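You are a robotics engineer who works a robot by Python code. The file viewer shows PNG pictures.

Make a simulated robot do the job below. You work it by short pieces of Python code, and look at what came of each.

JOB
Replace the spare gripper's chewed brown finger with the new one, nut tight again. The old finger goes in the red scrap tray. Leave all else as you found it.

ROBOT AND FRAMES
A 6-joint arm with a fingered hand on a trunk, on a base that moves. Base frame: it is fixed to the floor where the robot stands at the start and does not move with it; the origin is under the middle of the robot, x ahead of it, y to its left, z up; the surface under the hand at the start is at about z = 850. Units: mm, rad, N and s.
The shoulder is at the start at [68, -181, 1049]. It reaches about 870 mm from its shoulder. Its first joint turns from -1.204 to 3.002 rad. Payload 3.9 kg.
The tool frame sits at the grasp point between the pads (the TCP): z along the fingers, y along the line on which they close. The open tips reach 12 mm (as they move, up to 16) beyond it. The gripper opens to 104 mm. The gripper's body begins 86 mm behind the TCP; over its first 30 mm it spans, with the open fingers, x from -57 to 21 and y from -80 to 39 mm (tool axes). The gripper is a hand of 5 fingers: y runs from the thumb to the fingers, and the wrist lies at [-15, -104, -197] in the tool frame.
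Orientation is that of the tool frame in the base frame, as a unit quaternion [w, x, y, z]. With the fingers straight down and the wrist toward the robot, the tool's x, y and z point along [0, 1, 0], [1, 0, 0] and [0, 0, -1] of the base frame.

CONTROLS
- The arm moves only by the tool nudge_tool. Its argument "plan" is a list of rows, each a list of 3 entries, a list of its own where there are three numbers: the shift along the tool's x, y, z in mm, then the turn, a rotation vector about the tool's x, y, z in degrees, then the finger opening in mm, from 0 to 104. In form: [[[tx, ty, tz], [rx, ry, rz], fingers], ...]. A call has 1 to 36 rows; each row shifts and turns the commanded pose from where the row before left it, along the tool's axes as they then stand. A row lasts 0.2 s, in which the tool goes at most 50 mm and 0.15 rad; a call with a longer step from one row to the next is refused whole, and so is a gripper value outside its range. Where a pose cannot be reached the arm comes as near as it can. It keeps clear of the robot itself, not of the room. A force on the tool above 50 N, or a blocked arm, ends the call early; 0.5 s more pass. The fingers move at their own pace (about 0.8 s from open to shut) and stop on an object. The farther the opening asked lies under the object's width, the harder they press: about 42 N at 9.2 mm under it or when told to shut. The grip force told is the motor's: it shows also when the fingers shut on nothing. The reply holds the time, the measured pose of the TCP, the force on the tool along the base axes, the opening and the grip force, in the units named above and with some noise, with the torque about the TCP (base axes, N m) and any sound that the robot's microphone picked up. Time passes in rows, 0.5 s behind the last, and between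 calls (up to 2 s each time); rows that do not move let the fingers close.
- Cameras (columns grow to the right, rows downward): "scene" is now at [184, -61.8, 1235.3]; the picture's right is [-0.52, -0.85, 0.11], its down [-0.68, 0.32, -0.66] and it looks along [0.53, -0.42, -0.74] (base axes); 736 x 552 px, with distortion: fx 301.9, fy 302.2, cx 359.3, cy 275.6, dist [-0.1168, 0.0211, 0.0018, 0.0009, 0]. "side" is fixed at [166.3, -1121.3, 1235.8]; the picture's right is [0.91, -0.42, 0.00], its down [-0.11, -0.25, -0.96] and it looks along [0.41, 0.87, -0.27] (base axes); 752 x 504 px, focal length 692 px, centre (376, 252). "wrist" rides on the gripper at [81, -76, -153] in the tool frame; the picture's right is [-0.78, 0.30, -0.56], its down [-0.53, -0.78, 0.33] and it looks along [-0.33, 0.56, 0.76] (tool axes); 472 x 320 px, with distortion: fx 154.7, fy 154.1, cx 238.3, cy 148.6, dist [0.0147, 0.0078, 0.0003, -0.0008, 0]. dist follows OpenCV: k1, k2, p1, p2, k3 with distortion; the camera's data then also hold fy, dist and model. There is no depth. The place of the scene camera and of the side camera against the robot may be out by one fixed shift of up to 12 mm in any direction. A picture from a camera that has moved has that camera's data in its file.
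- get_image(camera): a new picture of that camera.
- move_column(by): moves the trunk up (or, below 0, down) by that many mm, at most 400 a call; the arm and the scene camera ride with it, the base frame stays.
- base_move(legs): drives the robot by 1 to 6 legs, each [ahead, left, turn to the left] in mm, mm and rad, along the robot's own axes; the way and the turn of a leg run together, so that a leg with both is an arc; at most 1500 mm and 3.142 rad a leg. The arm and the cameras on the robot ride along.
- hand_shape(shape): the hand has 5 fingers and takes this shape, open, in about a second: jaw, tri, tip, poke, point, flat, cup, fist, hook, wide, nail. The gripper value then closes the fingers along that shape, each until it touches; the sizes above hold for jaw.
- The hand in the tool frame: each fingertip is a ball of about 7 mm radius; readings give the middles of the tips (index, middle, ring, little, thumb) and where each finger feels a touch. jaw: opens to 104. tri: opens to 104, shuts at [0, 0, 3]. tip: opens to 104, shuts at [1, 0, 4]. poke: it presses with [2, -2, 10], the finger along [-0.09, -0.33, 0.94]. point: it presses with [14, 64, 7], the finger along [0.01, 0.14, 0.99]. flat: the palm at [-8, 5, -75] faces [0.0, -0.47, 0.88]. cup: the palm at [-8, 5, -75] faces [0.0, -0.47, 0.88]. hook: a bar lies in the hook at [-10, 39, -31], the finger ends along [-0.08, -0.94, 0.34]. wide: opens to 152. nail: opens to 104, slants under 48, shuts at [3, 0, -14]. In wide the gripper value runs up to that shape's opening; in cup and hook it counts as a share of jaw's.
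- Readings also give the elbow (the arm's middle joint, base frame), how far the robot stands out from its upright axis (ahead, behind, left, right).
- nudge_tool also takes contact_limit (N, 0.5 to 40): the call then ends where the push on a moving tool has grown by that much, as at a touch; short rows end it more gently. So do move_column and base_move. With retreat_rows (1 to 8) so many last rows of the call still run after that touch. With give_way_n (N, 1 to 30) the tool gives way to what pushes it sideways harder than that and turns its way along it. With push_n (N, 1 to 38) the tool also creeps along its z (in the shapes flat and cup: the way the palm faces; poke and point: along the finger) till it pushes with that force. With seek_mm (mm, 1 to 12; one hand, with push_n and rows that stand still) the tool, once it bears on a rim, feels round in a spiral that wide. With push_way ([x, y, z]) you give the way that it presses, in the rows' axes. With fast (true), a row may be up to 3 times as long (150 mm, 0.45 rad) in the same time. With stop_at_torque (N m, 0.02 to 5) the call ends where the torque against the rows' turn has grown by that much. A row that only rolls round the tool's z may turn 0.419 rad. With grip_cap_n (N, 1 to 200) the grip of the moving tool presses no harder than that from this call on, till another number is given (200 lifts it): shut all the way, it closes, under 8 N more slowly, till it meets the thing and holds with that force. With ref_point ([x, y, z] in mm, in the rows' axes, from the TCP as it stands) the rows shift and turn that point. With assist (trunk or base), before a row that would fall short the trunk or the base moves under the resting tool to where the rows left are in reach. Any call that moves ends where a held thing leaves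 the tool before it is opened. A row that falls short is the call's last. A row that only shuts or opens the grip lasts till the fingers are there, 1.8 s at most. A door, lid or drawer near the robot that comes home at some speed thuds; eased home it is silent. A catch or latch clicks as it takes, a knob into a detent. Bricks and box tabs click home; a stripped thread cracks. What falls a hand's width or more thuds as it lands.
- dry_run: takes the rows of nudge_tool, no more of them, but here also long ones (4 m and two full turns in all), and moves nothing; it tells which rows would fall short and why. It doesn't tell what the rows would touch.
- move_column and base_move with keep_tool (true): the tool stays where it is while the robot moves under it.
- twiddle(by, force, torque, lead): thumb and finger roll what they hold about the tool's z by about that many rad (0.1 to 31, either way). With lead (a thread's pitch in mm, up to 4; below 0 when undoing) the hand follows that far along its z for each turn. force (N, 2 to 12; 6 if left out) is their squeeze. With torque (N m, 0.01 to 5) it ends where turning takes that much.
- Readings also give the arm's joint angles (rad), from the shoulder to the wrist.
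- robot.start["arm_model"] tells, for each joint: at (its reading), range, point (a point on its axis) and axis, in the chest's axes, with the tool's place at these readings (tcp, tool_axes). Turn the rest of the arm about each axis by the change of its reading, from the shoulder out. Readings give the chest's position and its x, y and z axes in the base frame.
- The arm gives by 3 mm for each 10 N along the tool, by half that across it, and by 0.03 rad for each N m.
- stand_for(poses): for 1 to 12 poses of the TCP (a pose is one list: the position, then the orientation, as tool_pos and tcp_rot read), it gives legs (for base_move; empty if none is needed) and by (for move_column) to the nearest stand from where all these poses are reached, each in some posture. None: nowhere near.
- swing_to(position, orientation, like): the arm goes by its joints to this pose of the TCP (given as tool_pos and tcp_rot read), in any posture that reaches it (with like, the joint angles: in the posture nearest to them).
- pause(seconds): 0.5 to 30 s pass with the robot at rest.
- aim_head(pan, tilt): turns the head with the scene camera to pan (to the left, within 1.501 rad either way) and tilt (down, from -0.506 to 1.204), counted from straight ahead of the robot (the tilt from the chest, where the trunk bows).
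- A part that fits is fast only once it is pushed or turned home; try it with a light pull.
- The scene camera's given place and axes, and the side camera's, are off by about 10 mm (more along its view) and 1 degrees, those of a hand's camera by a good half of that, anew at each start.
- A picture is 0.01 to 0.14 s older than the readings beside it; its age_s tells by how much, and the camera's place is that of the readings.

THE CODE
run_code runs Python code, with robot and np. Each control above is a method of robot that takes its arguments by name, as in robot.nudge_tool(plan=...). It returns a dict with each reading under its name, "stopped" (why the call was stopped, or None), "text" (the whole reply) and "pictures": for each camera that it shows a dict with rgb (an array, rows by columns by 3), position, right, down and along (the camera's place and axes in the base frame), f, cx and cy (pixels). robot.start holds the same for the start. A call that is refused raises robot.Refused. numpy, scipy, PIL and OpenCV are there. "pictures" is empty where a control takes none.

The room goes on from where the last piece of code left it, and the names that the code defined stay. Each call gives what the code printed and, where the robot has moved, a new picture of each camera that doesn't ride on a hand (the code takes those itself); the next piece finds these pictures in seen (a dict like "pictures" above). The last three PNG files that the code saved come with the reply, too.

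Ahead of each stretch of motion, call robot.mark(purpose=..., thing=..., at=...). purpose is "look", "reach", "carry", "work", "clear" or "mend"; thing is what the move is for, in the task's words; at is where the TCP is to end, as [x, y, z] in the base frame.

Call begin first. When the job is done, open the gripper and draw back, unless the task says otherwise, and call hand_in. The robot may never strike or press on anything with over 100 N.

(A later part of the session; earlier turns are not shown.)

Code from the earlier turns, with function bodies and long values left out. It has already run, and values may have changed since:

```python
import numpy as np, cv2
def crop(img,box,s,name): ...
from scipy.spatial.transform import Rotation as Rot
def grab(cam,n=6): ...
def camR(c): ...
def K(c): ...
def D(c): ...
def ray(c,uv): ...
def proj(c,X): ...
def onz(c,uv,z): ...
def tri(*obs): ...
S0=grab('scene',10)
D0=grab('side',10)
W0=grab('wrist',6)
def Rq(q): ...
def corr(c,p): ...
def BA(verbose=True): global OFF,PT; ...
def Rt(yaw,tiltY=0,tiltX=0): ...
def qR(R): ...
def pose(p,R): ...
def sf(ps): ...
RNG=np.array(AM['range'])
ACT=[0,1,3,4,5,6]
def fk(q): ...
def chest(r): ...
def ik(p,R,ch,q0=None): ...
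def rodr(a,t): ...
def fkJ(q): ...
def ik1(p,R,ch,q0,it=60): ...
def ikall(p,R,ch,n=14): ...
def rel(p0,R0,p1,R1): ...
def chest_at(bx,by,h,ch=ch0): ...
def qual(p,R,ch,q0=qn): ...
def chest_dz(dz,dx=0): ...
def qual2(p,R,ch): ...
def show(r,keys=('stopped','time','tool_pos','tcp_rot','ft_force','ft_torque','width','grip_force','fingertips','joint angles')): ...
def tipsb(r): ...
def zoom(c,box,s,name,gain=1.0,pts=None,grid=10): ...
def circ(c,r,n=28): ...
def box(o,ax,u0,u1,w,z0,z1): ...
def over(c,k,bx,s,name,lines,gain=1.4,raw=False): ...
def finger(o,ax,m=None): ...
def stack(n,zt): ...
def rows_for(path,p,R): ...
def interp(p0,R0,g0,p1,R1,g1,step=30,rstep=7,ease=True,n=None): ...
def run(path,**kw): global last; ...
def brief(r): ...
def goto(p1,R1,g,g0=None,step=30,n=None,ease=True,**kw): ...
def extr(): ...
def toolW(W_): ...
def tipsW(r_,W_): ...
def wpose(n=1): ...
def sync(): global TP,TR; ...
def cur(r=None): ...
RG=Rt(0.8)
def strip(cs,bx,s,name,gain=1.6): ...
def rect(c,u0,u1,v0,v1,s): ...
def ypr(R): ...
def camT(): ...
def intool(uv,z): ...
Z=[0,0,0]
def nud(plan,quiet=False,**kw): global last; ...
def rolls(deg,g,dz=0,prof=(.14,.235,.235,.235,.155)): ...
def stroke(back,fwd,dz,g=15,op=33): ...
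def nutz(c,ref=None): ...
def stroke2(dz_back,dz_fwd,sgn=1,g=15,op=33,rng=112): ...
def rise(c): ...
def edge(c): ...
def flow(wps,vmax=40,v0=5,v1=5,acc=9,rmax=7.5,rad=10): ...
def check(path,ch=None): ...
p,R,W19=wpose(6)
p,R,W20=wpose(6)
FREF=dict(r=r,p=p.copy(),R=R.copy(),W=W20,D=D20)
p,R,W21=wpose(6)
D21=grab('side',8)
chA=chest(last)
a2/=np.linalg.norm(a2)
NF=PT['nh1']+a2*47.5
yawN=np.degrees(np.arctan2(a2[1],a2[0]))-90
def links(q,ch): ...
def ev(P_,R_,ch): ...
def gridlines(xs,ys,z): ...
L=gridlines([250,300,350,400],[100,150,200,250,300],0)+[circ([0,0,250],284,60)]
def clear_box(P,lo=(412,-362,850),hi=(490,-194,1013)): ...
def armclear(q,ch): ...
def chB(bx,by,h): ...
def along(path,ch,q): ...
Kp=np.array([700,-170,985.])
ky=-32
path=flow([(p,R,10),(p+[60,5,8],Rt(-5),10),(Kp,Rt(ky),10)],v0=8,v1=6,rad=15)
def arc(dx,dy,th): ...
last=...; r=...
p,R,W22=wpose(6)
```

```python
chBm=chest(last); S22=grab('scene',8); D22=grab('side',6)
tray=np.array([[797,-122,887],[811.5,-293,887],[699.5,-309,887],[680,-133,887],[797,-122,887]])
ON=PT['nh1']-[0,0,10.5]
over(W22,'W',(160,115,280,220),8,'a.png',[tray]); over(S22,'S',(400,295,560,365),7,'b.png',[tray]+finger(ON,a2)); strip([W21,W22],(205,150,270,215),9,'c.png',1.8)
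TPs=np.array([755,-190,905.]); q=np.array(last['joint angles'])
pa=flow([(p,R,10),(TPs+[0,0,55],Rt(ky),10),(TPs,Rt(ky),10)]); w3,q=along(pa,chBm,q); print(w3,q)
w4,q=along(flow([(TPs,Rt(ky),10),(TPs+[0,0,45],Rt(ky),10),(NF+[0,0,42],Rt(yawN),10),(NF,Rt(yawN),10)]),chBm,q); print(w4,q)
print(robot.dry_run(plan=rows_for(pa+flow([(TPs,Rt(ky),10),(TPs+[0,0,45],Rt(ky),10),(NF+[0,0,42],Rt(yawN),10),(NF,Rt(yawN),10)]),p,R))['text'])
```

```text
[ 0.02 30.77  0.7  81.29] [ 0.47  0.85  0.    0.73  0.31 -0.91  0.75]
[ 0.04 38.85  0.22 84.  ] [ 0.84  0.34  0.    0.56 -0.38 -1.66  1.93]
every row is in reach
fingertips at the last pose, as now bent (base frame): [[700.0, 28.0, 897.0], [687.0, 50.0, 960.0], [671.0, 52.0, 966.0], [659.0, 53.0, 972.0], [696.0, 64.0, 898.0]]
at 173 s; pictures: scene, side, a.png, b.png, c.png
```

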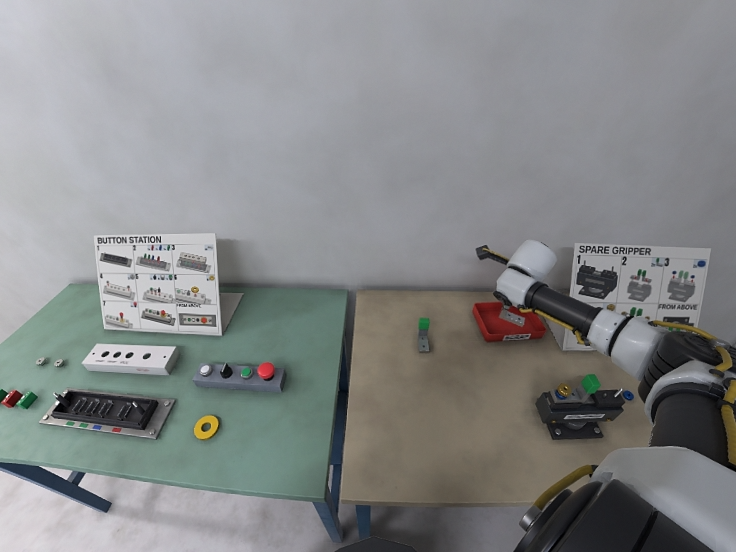

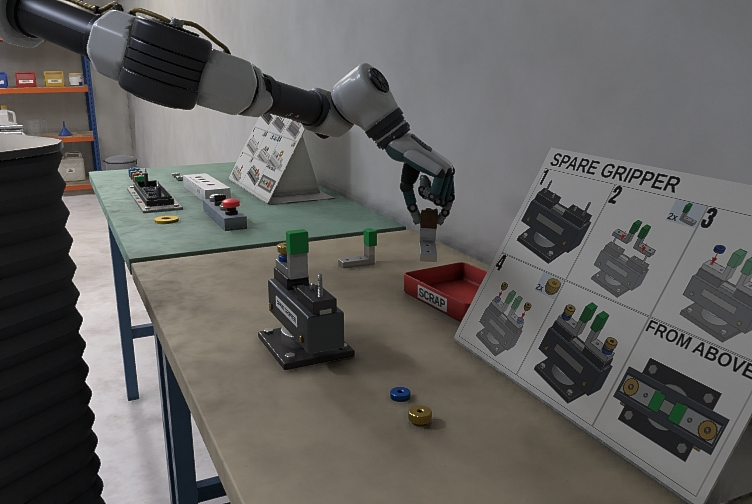

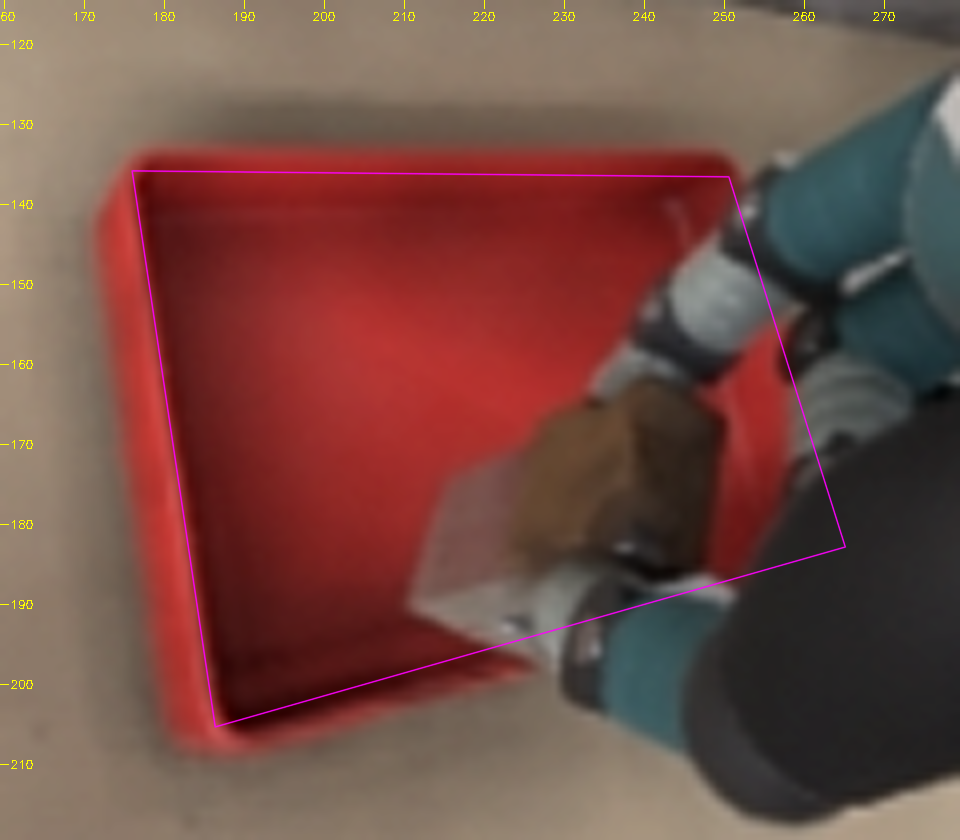

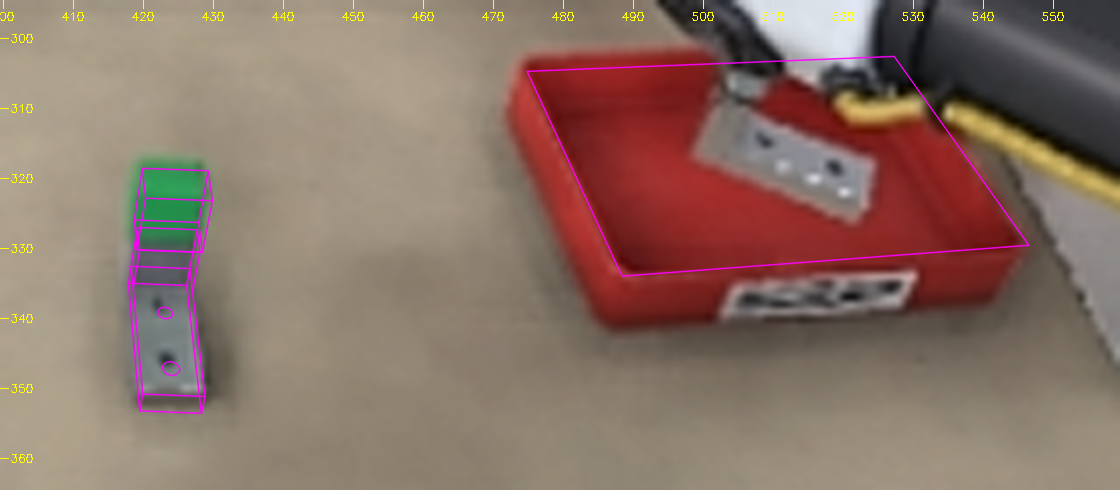

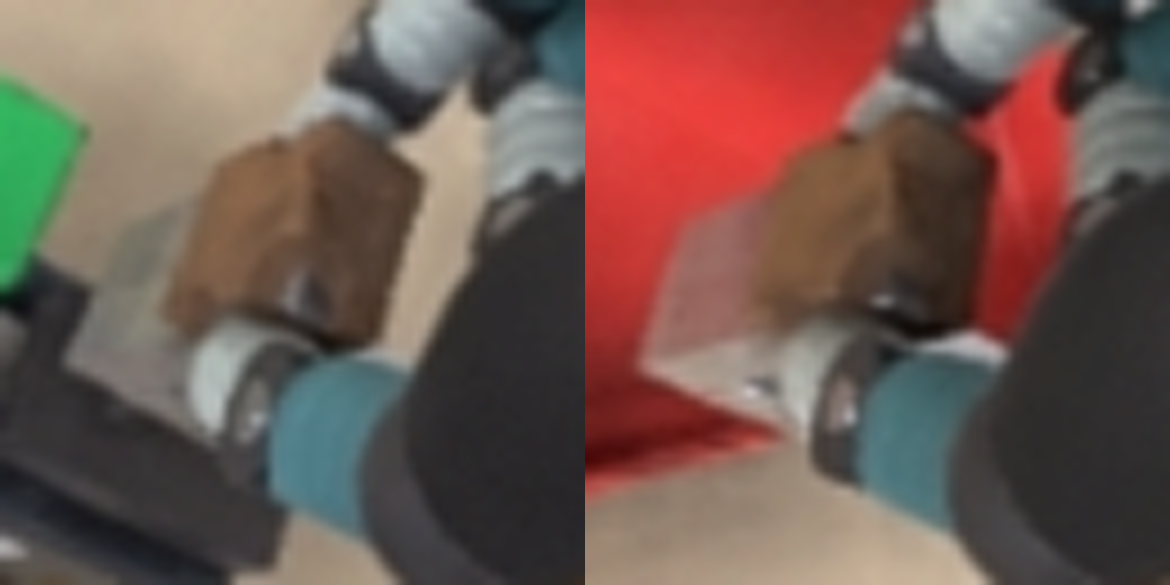

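```python
TPs=np.array([757,-188,905.])
robot.mark(purpose='carry',thing='chewed brown finger',at=TPs.tolist())
p,R=cur()
r=run(flow([(p,R,10),(TPs+[0,0,58],Rt(ky),10),(TPs+[0,0,10],Rt(ky),10)],v0=8,v1=6,rad=9))
r=nud([[[0,0,3],Z,10]]*6,contact_limit=3)
p,R,W23=wpose(6); print(p,ypr(R)); zoom(W23,(150,110,300,240),6,'a.png',1.4)
```

```text
time: 175.5
tool_pos: [757.8, -187.5, 914.0]
tcp_rot: [-0.001, 0.874, 0.485, 0.002]
ft_force: [0.0, 0.3, -1.5]
ft_torque: [-0.01, 0.04, -0.01]
width: 22.1
grip_force: 19.7
fingertips: [[-0.6, 18.3, 3.9], [-8.6, -3.4, -59.3], [-24.6, -3.2, -65.4], [-36.8, -5.4, -71.4], [1.5, -16.6, 1.5]]
touch: [[0.8, 14.7, 4.5], -, -, -, [2.2, -12.2, 2.8]]
joint angles: [0.442, 0.866, 0.0, 0.805, 0.326, -0.956, 0.777]
joints allow a turn about the tool's z of: [0.524, -0.698]
time: 177.1
tool_pos: [757.3, -186.3, 905.0]
tcp_rot: [0.0, 0.875, 0.485, 0.002]
ft_force: [0.0, 0.3, 0.2]
ft_torque: [-0.01, -0.01, 0.01]
width: 22.2
grip_force: 19.7
fingertips: [[-0.6, 18.3, 3.9], [-8.6, -3.4, -59.3], [-24.6, -3.2, -65.4], [-36.8, -5.4, -71.4], [-1.0, -16.4, 2.3]]
touch: [[0.0, 15.4, 4.1], -, -, -, [-1.1, -11.2, 1.8]]
joint angles: [0.457, 0.85, 0.0, 0.764, 0.311, -0.929, 0.768]
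joints allow a turn about the tool's z of: [0.349, -0.524]
stopped in row 5: the force on the tool changed by as much as was asked; the commanded pose now lies on the row's line, as far along as the tool got
[ 757.49 -187.14  906.52] (-32.0, array([0.09, 0.03]))
at 177 s; pictures: scene, side, a.png
```

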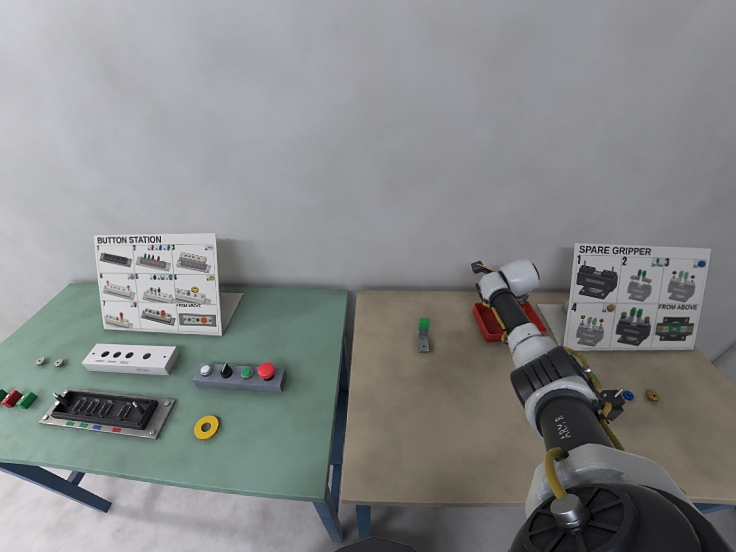

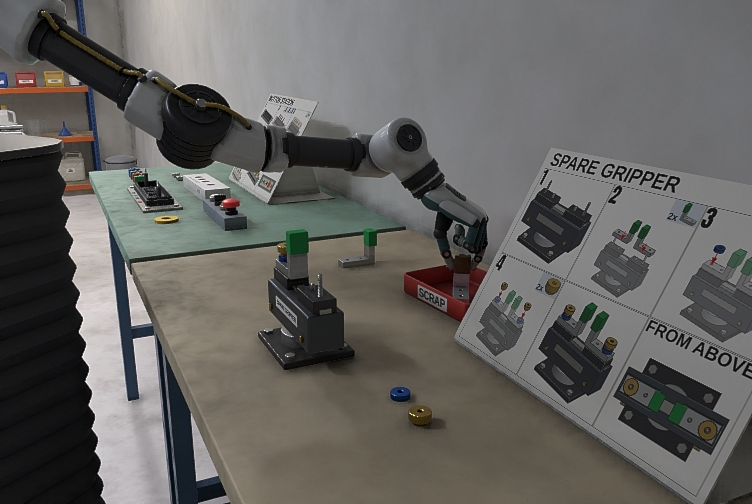

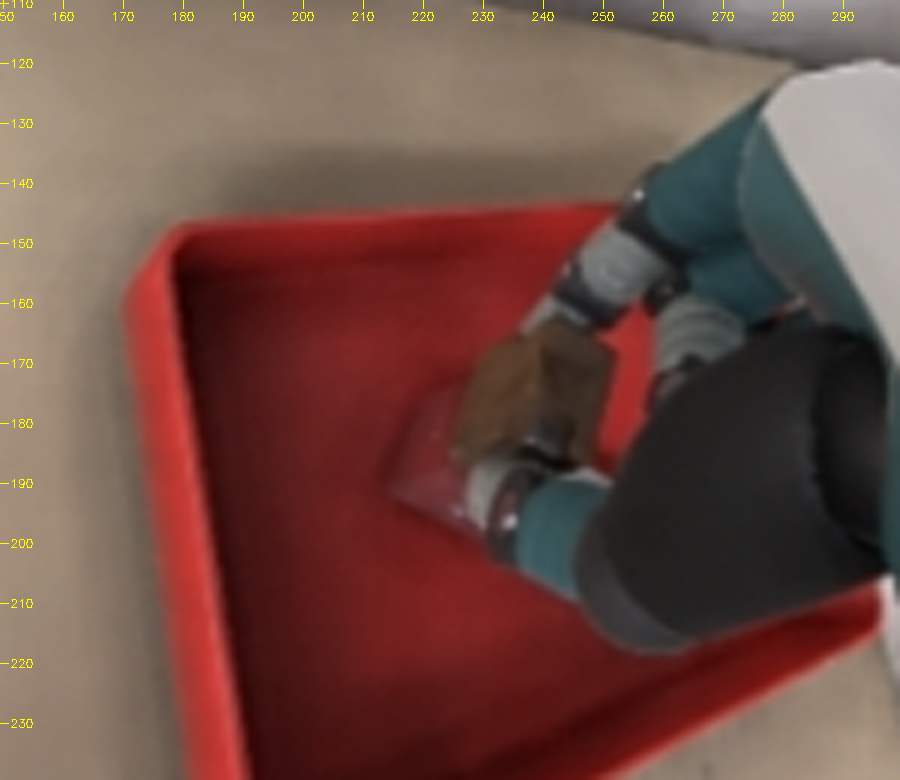

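```python
robot.mark(purpose='clear',thing='chewed brown finger',at=[757,-188,950])
r=nud([[Z,Z,44]],quiet=True)
robot.mark(purpose='reach',thing='new finger',at=NF.tolist())
p,R=cur()
path=flow([(p,R,44),(p+[0,0,48],R,44),(NF+[2,1,48],Rt(yawN),46),(NF+[2,1,34],Rt(yawN),46)],v0=7,v1=5,rad=7)
print(along(path,chBm,np.array(last['joint angles']))[0],len(path))
r=run(path); p,R,W24=wpose(8); D24=grab('side',8); S24=grab('scene',8); print(p,ypr(R))
L=finger(ON,a2)+[circ(t,1,6) for t in tipsW(r,W24)]
over(W24,'W',(195,145,275,215),12,'a.png',L); over(D24,'D',(330,190,400,275),11,'b.png',L); over(S24,'S',(400,295,450,365),12,'c.png',L)
```

```text
178.7 None [756.5, -187.6, 905.3] -32.0 F [0.2, -1.2, 0.4] [-0.06, -0.02, 0.32] T [0.01, 0.02, -0.01] w 44.4 0.1 []
[ 0.03 41.04  0.22 87.49] 13
time: 182.3
tool_pos: [697.6, 48.9, 934.1]
tcp_rot: [0.001, 1.0, -0.008, -0.001]
ft_force: [0.4, -0.6, 0.4]
ft_torque: [0.01, 0.0, 0.0]
width: 46.1
grip_force: 0.1
fingertips: [[0.3, 29.7, 4.6], [-8.8, -3.6, -46.7], [-24.4, -7.6, -55.1], [-35.2, -7.7, -61.7], [-0.2, -31.5, 2.9]]
joint angles: [0.824, 0.353, 0.0, 0.696, -0.375, -1.77, 1.878]
joints allow a turn about the tool's z of: [0.175, -3.142]
[697.72  47.94 934.71] (-91.0, array([-0.3 , -0.02]))
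at 182 s; pictures: scene, side, a.png, b.png, c.png
```

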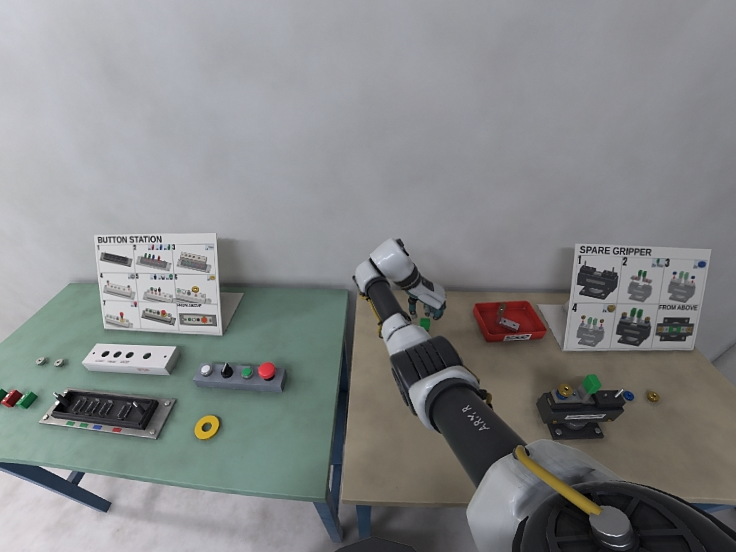

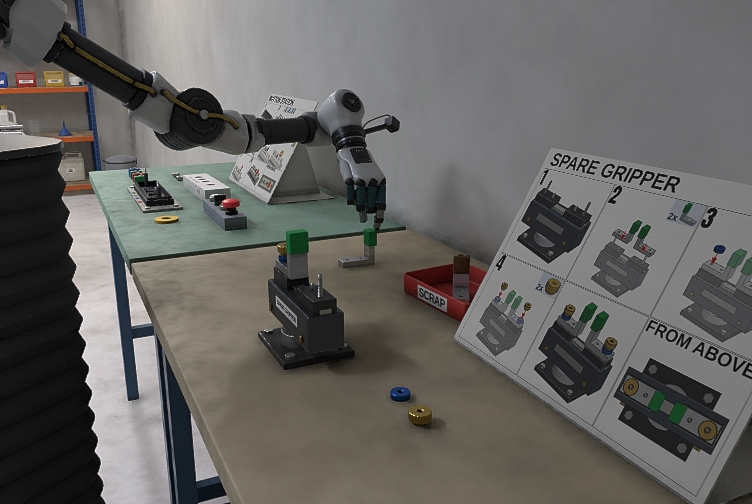

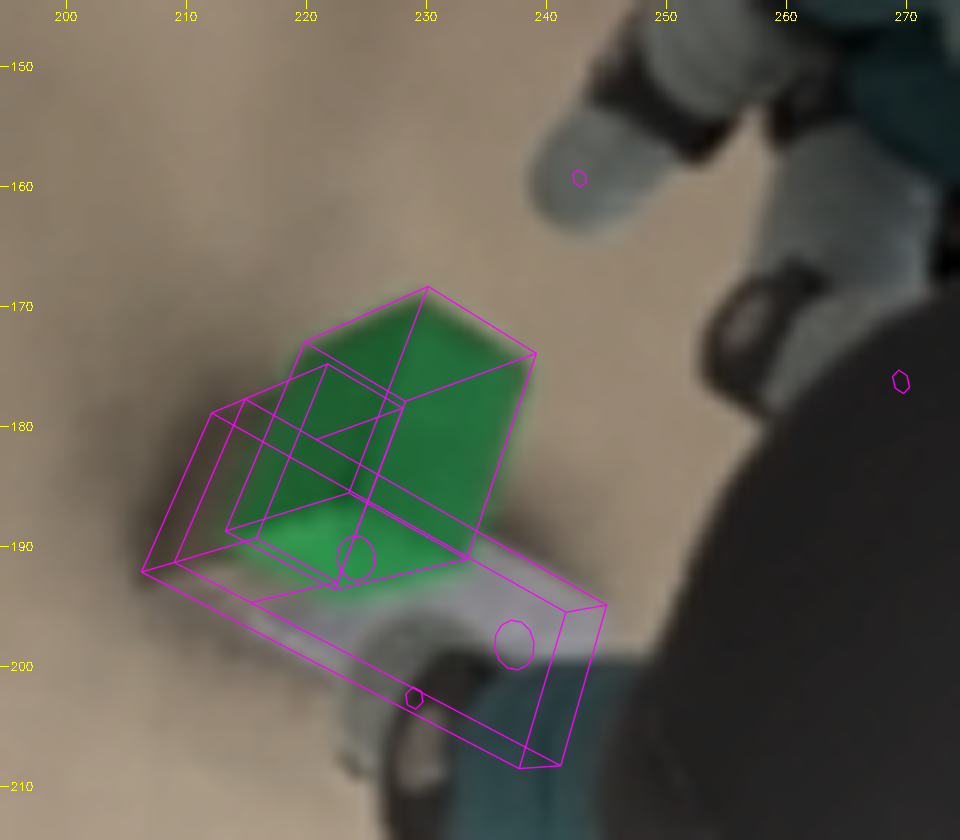

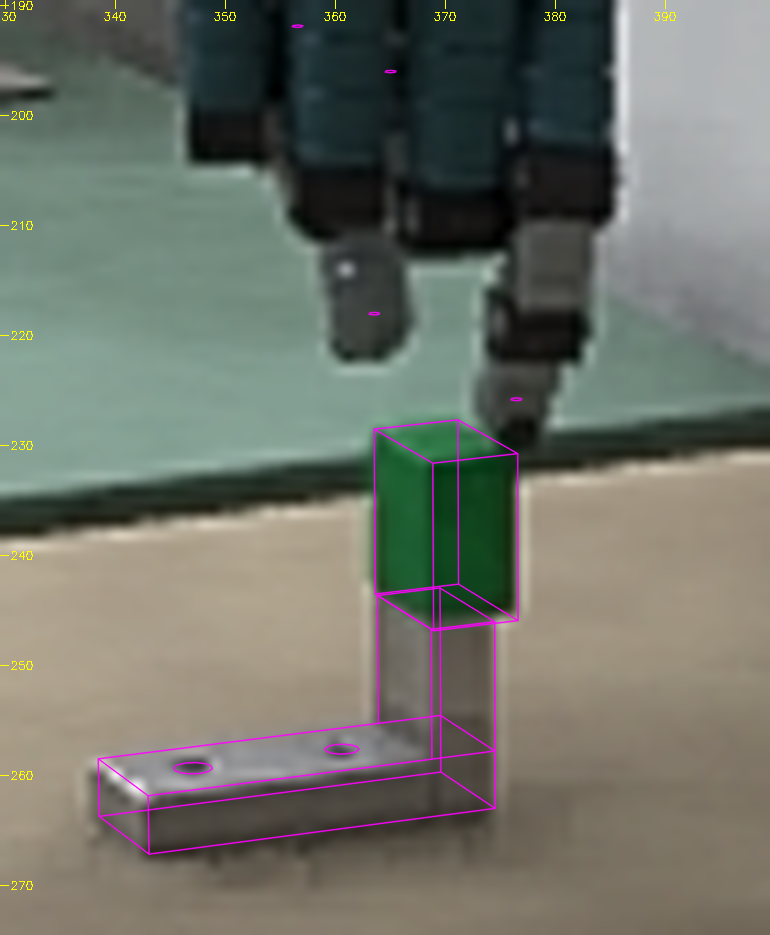

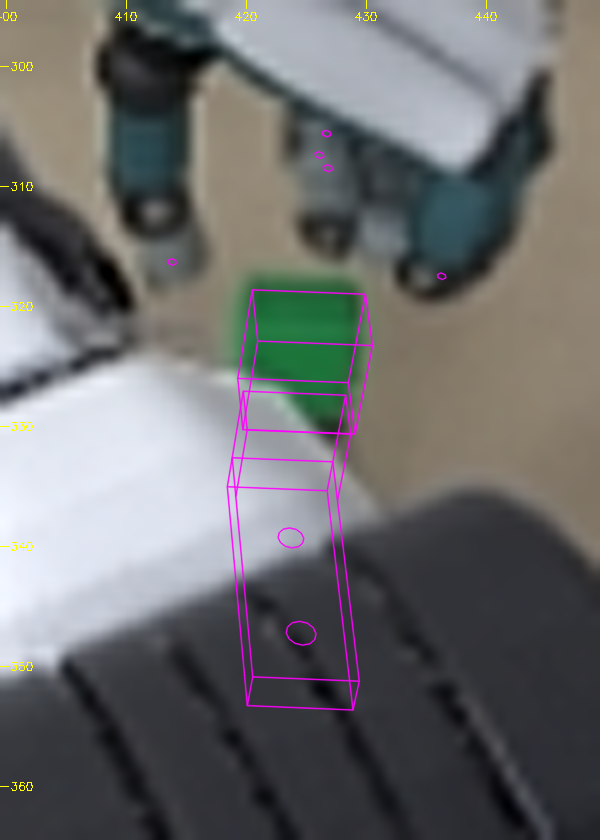

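```python
r=goto([696.3,46.9,902],Rt(yawN),40,g0=46,n=5); p,R,W25=wpose(6); D25=grab('side',6); print(p,ypr(R))
L=finger(ON+[0,.8,0],a2)+[circ(t,1,6) for t in tipsW(r,W25)]
over(W25,'W',(205,145,275,215),12,'a.png',L); over(D25,'D',(330,205,400,275),11,'b.png',L); strip([W19,W25],(205,150,270,215),9,'c.png',1.8)
```

```text
time: 183.8
tool_pos: [695.9, 47.1, 901.9]
tcp_rot: [-0.001, 1.0, -0.008, 0.002]
ft_force: [-0.1, -0.8, -0.1]
ft_torque: [0.01, 0.02, 0.01]
width: 41.0
grip_force: 0.0
fingertips: [[0.3, 26.8, 3.5], [-8.8, -3.6, -46.7], [-25.0, -6.0, -54.7], [-35.2, -7.7, -61.7], [0.2, -27.9, 2.6]]
joint angles: [0.815, 0.342, 0.0, 0.613, -0.374, -1.681, 1.925]
joints allow a turn about the tool's z of: [0.175, -2.967]
[695.63  46.62 903.9 ] (-90.9, array([0.22, 0.02]))
at 184 s; pictures: scene, side, a.png, b.png, c.png
```

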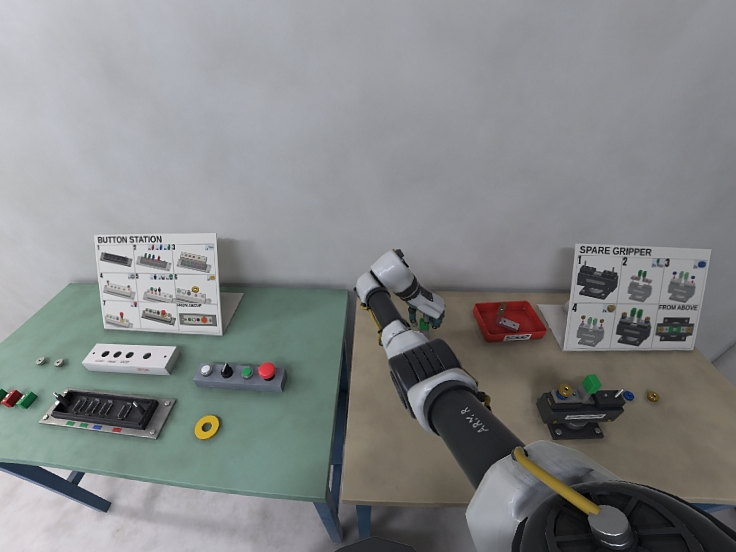

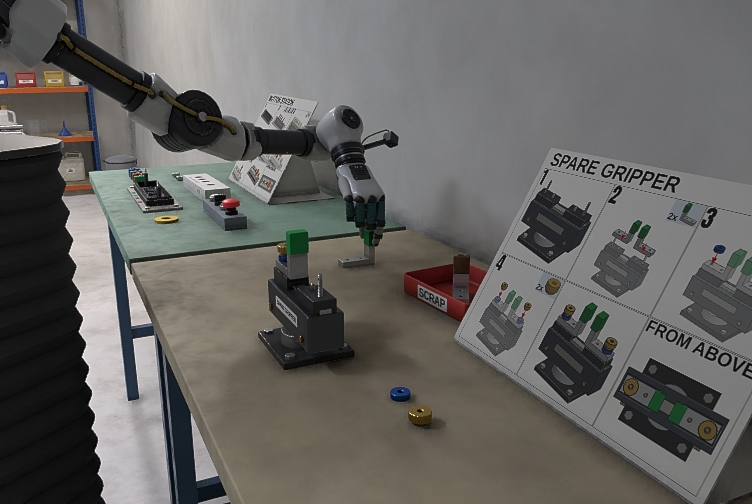

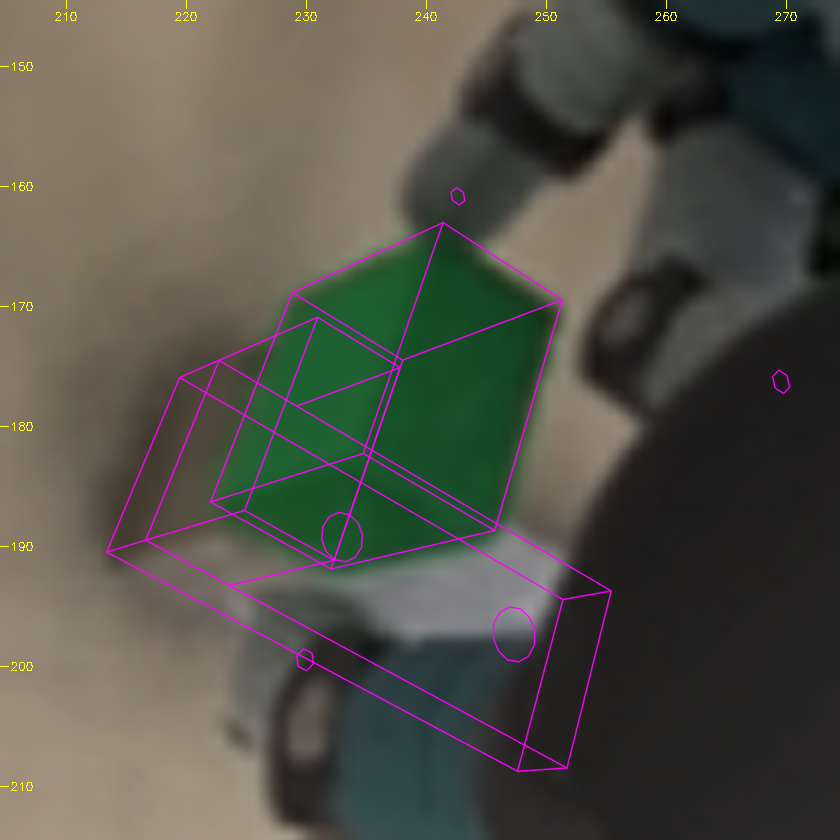

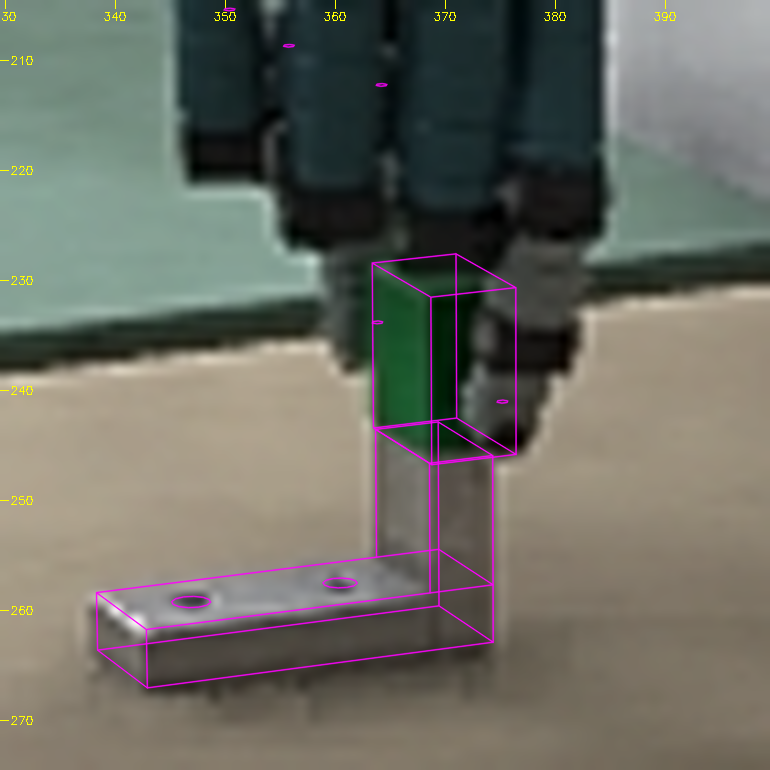

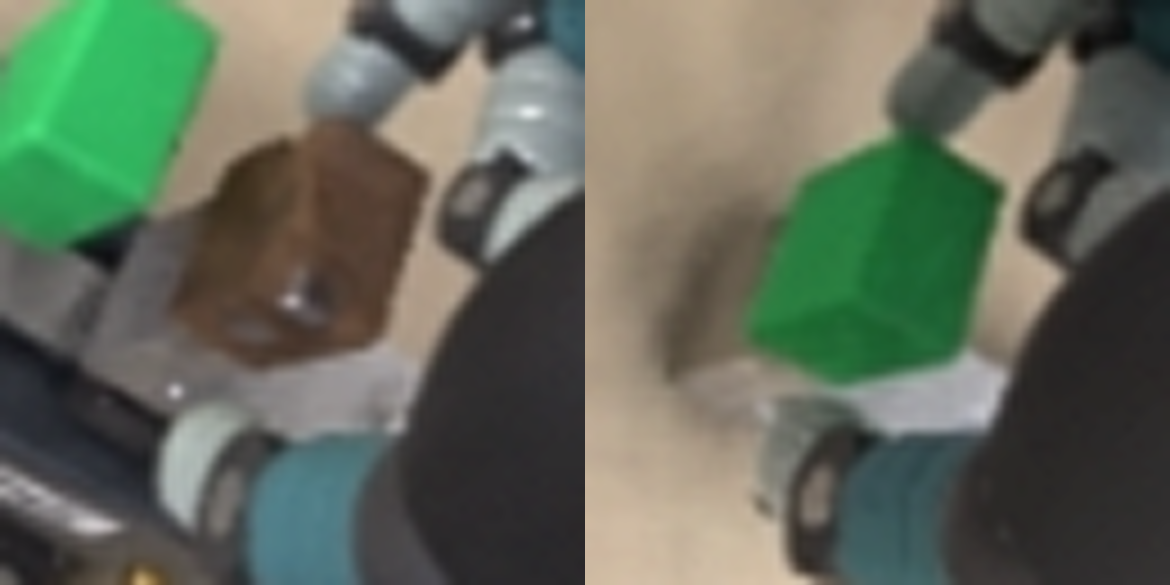

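```python
r=nud([[[.5,0,.5],Z,32],[Z,Z,10],[Z,Z,10]],grip_cap_n=15); p,R,W26=wpose(8); D26=grab('side',6); print(p,ypr(R))
L=finger(ON+[0,.8,0],a2)
over(W26,'W',(205,145,275,215),12,'a.png',L); strip([W20,W26],(205,150,270,215),9,'c.png',1.8)
th=last['robot x, y, heading'][2]+.005; by=last['robot x, y, heading'][1]-3.3
chs=[chB(2*s+15*np.sin(np.pi*s),by*s,np.degrees(th)*s) for s in np.linspace(1,0,8)]
FIT=np.array([450.5,-296.2,1037.])
for Kp,ky in [([640,-60,970],-70),([620,-80,980],-65),([640,-120,985],-60),([660,-120,985],-50),([670,-150,990],-45),([640,-160,990],-55),([690,-160,990],-35)]:
    Kp=np.array(Kp,float)
    w1,q=along(flow([(p,R,10),(p+[0,0,30],R,10),(Kp,Rt(ky),10)]),chBm,np.array(last['joint angles']))
    w2,q=along([(Kp,Rt(ky),10)]*8,chs,q)
    w3,q=along(flow([(Kp,Rt(ky),10),([540,-300,1045],Rt(-10),10),(FIT,RG,10)]),chA,q)
    print(Kp,ky,w1,w2,w3,q)
```

```text
time: 185.7
tool_pos: [696.0, 46.2, 900.5]
tcp_rot: [-0.001, 1.0, -0.008, 0.002]
ft_force: [0.0, 0.3, 1.1]
mean force: [-0.11, -0.38, -0.05]
ft_torque: [-0.02, -0.01, 0.01]
width: 23.0
grip_force: 14.7
fingertips: [[-0.7, 17.1, 3.5], [-8.5, -4.3, -55.5], [-24.6, -7.3, -62.5], [-36.3, -7.9, -67.7], [0.3, -19.4, 3.3]]
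touch: [[0.3, 13.8, 4.1], -, -, -, [-0.9, -14.4, 3.0]]
joint angles: [0.82, 0.34, 0.0, 0.6, -0.377, -1.674, 1.929]
joints allow a turn about the tool's z of: [0.0, -2.967]
[697.55  46.67 903.02] (-90.8, array([0.23, 0.08]))
[640. -60. 970.] -70 [  0.04  42.54   0.12 105.69] [ 8.98  7.54  0.   99.71] [ 7.63 31.03  0.   95.01] [ 0.22  0.41  0.    2.19  0.38 -1.71  0.22]
[620. -80. 980.] -65 [ 0.04 42.44  0.1  97.41] [14.26 38.66  0.   97.44] [10.31 53.34  0.   95.94] [ 0.22  0.41  0.    2.19  0.38 -1.71  0.22]
[ 640. -120.  985.] -60 [ 0.   31.04  0.16 96.26] [ 0.03 21.74  0.06 84.31] [ 0.05 53.34  0.06 92.71] [ 0.22  0.41  0.    2.19  0.38 -1.71  0.22]
[ 660. -120.  985.] -50 [ 0.03 31.75  0.21 97.41] [ 0.04 21.56  0.08 83.11] [ 0.03 53.34  0.09 91.33] [ 0.22  0.41  0.    2.19  0.38 -1.71  0.22]
[ 670. -150.  990.] -45 [ 0.87  2.66  0.22 98.72] [15.31  8.73  0.14 71.23] [ 0.03 53.34  0.15 88.66] [ 0.22  0.41  0.    2.19  0.38 -1.71  0.22]
[ 640. -160.  990.] -55 [25.   10.47  0.18 98.86] [356.49  22.55   0.     8.63] [343.58  34.82   0.    12.3 ] [-0.74  2.17  0.    2.17  0.3  -0.51  1.91]
[ 690. -160.  990.] -35 [ 0.98  2.85  0.24 95.71] [16.6   8.99  0.19 67.61] [ 0.03 53.34  0.19 86.  ] [ 0.22  0.41  0.    2.19  0.38 -1.71  0.22]
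at 186 s; pictures: scene, side, a.png, c.png
```

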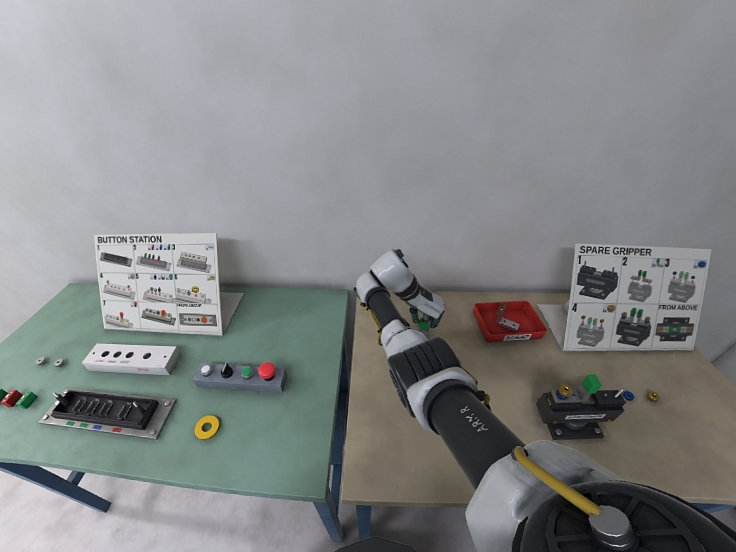

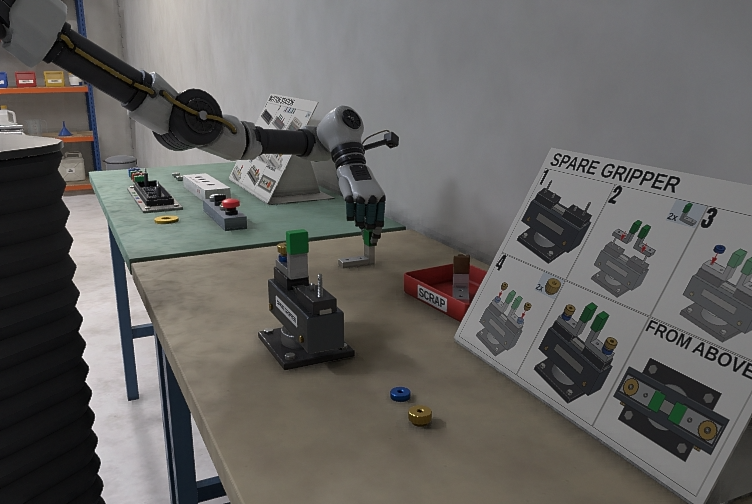

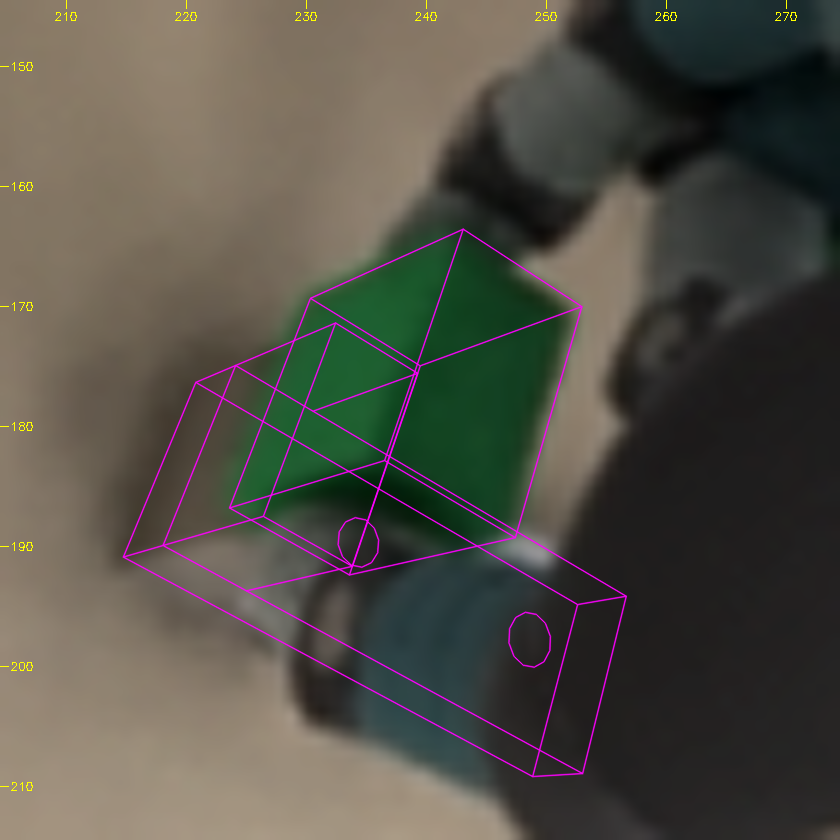

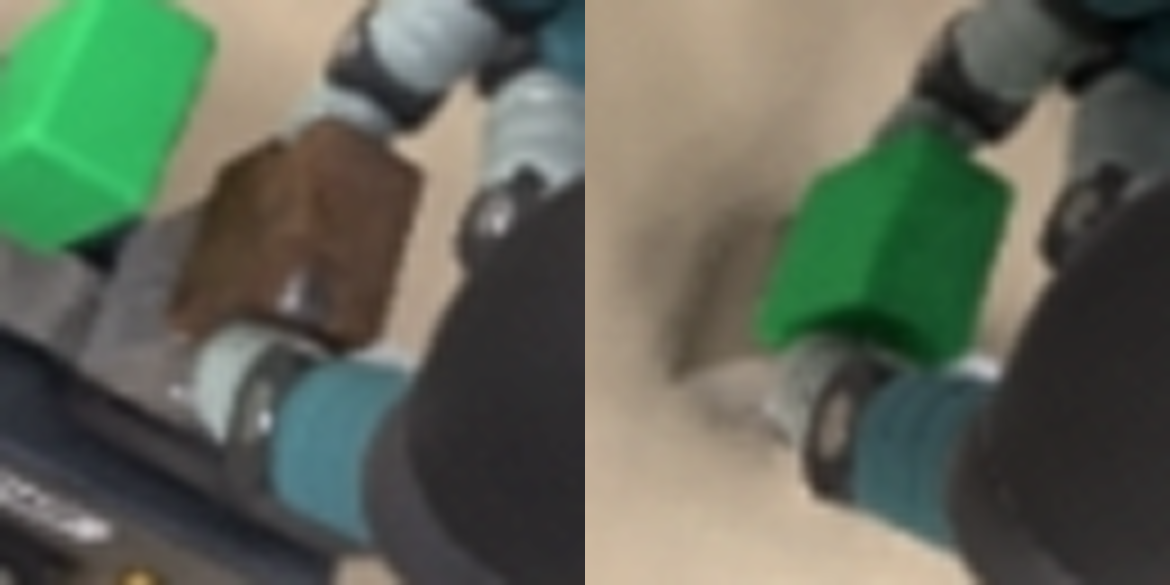

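```python
best=[]
qs=np.array(last['joint angles'])
for x in (660,680,700):
  for y in (-90,-110,-130):
    for z in (950,970):
      for ky in (-55,-45,-35):
        Kp=np.array([x,y,z],float)
        w1,q=along(interp(p+[0,0,25],R,10,Kp,Rt(ky),10,n=5,ease=False),chBm,qs)
        w2,q=along([(Kp,Rt(ky),10)]*8,chs,q)
        if max(w1[0],w2[0])<1: best.append((min(w1[1]/50,w2[1]/50,w1[2]/.15,w2[2]/.15),x,y,z,ky,w1,w2))
best.sort(key=lambda a:-a[0])
for b in best[:5]: print(b)
```

```text
(np.float64(0.8648), 680, -130, 950, -45, array([ 0.  , 49.16,  0.26, 93.87]), array([ 0.02, 43.24,  0.13, 73.02]))
(np.float64(0.7704000000000001), 700, -130, 970, -35, array([ 0.  , 44.59,  0.27, 95.94]), array([ 0.02, 38.52,  0.15, 74.72]))
(np.float64(0.7333333333333334), 660, -130, 950, -55, array([ 0.  , 47.37,  0.24, 94.17]), array([ 0.01, 42.37,  0.11, 75.76]))
(np.float64(0.7333333333333334), 680, -110, 950, -35, array([ 0.  , 47.28,  0.27, 96.3 ]), array([ 0.01, 41.44,  0.11, 72.55]))
(np.float64(0.7204), 700, -110, 970, -35, array([ 0.  , 50.2 ,  0.27, 98.32]), array([ 0.05, 36.02,  0.12, 80.76]))
at 186 s; pictures: none, as the robot has not moved
```

```python
robot.mark(purpose='carry',thing='new finger',at=[450.5,-296.2,997])
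p,R=cur(); Kp=np.array([680,-132,960.]);ky=-43
r=run(flow([(p,R,10),(p+[0,0,38],R,10),(Kp,Rt(ky),10)],v0=4,v1=6,acc=7,vmax=32,rmax=6,rad=10))
W27=grab('wrist',6)
if not r['stopped'] and r['width']>18:
    x,y,h=r['robot x, y, heading']; d=Rot.from_euler('z',-h).apply([-4.7-x,3.3-y,0])
    leg=arc(d[0],d[1],-0.005-h); print(leg)
    r=robot.base_move(legs=[leg],keep_tool=True); last=r; show(r)
p,R,W28=wpose(6); print(p,ypr(R)); strip([W26,W27,W28],(205,150,270,215),6,'c.png',1.8)
chA2=chest(last)
path=flow([(p,R,10),([545,-285,1042],Rt(-10),10),(FIT+[20,0,3],RG,10),(FIT,RG,10)],v0=6,v1=3,acc=7,vmax=32,rmax=6,rad=12)
print(along(path,chA2,np.array(last['joint angles']))); print(np.array([a[0] for a in path]))
```

```text
time: 189.0
tool_pos: [677.7, -133.0, 959.2]
tcp_rot: [-0.001, 0.918, 0.398, 0.001]
ft_force: [0.3, -0.6, -0.1]
ft_torque: [0.02, -0.04, 0.02]
width: 23.0
grip_force: 14.9
fingertips: [[-0.7, 17.1, 3.5], [-7.7, -2.0, -58.7], [-24.4, -3.7, -66.0], [-37.0, -6.5, -70.0], [0.3, -20.0, 2.1]]
touch: [[0.3, 13.1, 4.8], -, -, -, [-0.3, -13.5, 1.3]]
joint angles: [-0.065, 1.072, 0.0, 1.527, 0.429, -1.353, 1.433]
joints allow a turn about the tool's z of: [1.222, -0.175]
[-62.95481546242097, -186.45295344965095, -0.622]
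time: 194.8
tool_pos: [678.3, -144.7, 958.4]
tcp_rot: [0.001, 0.92, 0.392, 0.001]
ft_force: [0.4, 0.8, -0.3]
ft_torque: [-0.02, -0.02, 0.02]
width: 23.0
grip_force: 14.8
shape: tip
fingertips: [[-0.7, 17.1, 3.5], [-7.7, -2.0, -58.7], [-24.4, -3.7, -66.0], [-37.0, -6.5, -70.0], [0.3, -20.0, 2.1]]
touch: [[0.0, 12.5, 4.2], -, -, -, [-0.4, -14.0, 2.1]]
joint angles: [0.99, -0.267, 0.0, 0.506, -0.721, -1.175, 1.119]
elbow: [282.1, -102.3, 1172.3]
trunk travel left (down, up): [-426.0, 31.0]
robot x, y, heading: [-9.0, -3.5, -0.019]
stands out: [731.0, 290.0, 284.0, 284.0]
chest position: [-34.5, -2.8, 1323.1]
chest axes: [[0.9998, -0.0173, -0.0056], [0.0173, 0.9998, 0.0011], [0.0056, -0.0012, 1.0]]
head pan, tilt: [-0.557, 0.653]
[ 678.27 -144.82  959.04] (-43.9, array([0., 0.]))
(array([ 0.05, 53.82,  0.14, 85.85]), array([ 0.27,  0.34,  0.  ,  2.14,  0.34, -1.73,  0.17]))
[[ 672.08 -151.34  962.9 ]
 [ 661.45 -162.52  969.51]
 [ 646.39 -178.35  978.89]
 [ 627.14 -198.61  990.87]
 [ 606.88 -219.92 1003.48]
 [ 586.62 -241.23 1016.09]
 [ 566.35 -262.53 1028.7 ]
 [ 544.69 -281.79 1039.65]
 [ 515.26 -289.46 1041.19]
 [ 488.71 -293.41 1040.45]
 [ 469.06 -295.59 1039.29]
 [ 456.33 -296.11 1037.8 ]
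 [ 450.5  -296.2  1037.  ]]
at 195 s; pictures: scene, side, c.png
```

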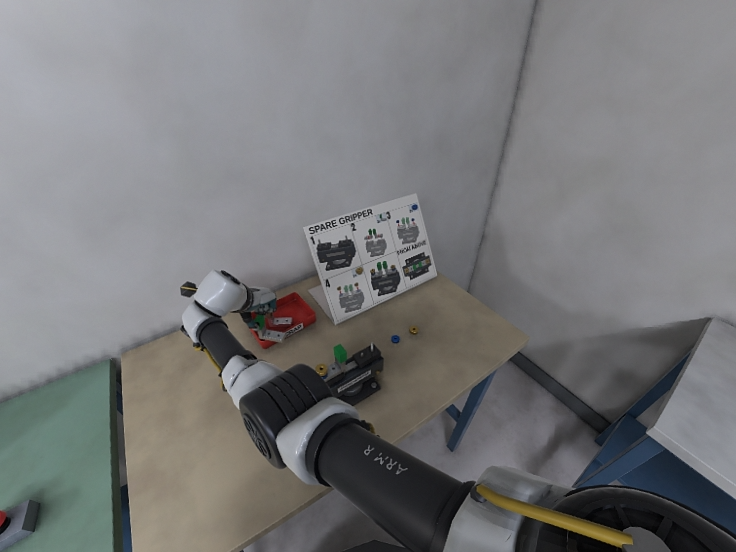

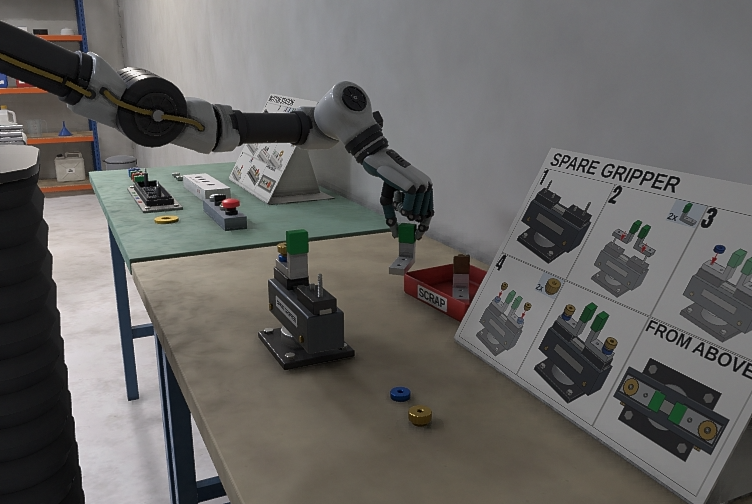

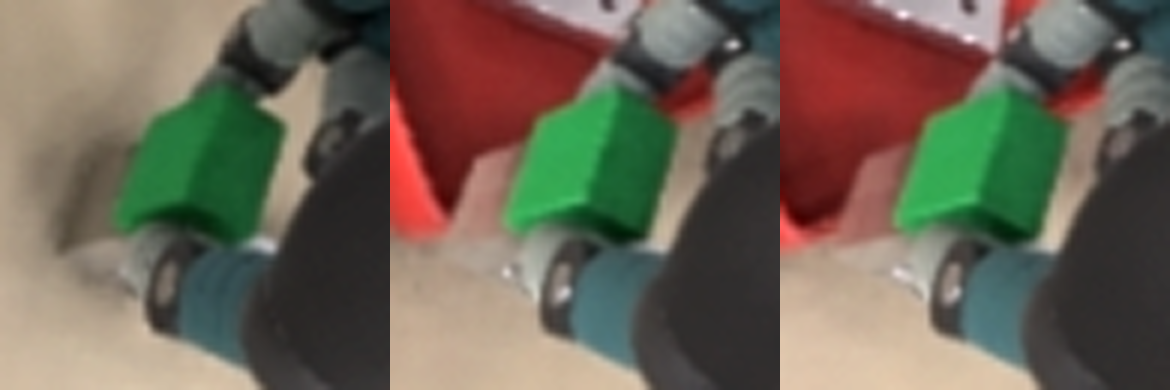

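```python
r=run(path); p,R,W29=wpose(10); D29=grab('side',12); S29=grab('scene',8); print(p,ypr(R),FREF['p2'],ypr(FREF['R2']))
strip([D21,D29],(280,195,345,305),9,'a.png',1.7); strip([W21,W29],(185,135,270,215),7,'b.png',1.8); zoom(S29,(310,310,400,400),10,'c.png',1.4)
```

```text
time: 198.2
tool_pos: [448.5, -297.6, 1037.2]
tcp_rot: [0.0, 0.701, 0.714, 0.002]
ft_force: [-0.8, -0.1, -0.8]
ft_torque: [0.05, 0.01, -0.01]
width: 23.0
grip_force: 15.6
fingertips: [[-0.7, 17.1, 3.5], [-7.7, -2.0, -58.7], [-24.4, -3.7, -66.0], [-37.0, -6.5, -70.0], [0.3, -20.0, 2.1]]
touch: [[-0.2, 13.3, 3.8], -, -, -, [0.5, -14.1, 2.0]]
joint angles: [0.271, 0.332, 0.0, 2.152, 0.332, -1.738, 0.157]
joints allow a turn about the tool's z of: [1.571, -1.396]
[ 448.41 -297.9  1038.13] (1.0, array([0.18, 0.04])) [ 451.53 -295.83 1037.57] (1.1, array([ 0.09, -0.21]))
at 198 s; pictures: scene, side, a.png, b.png, c.png
```

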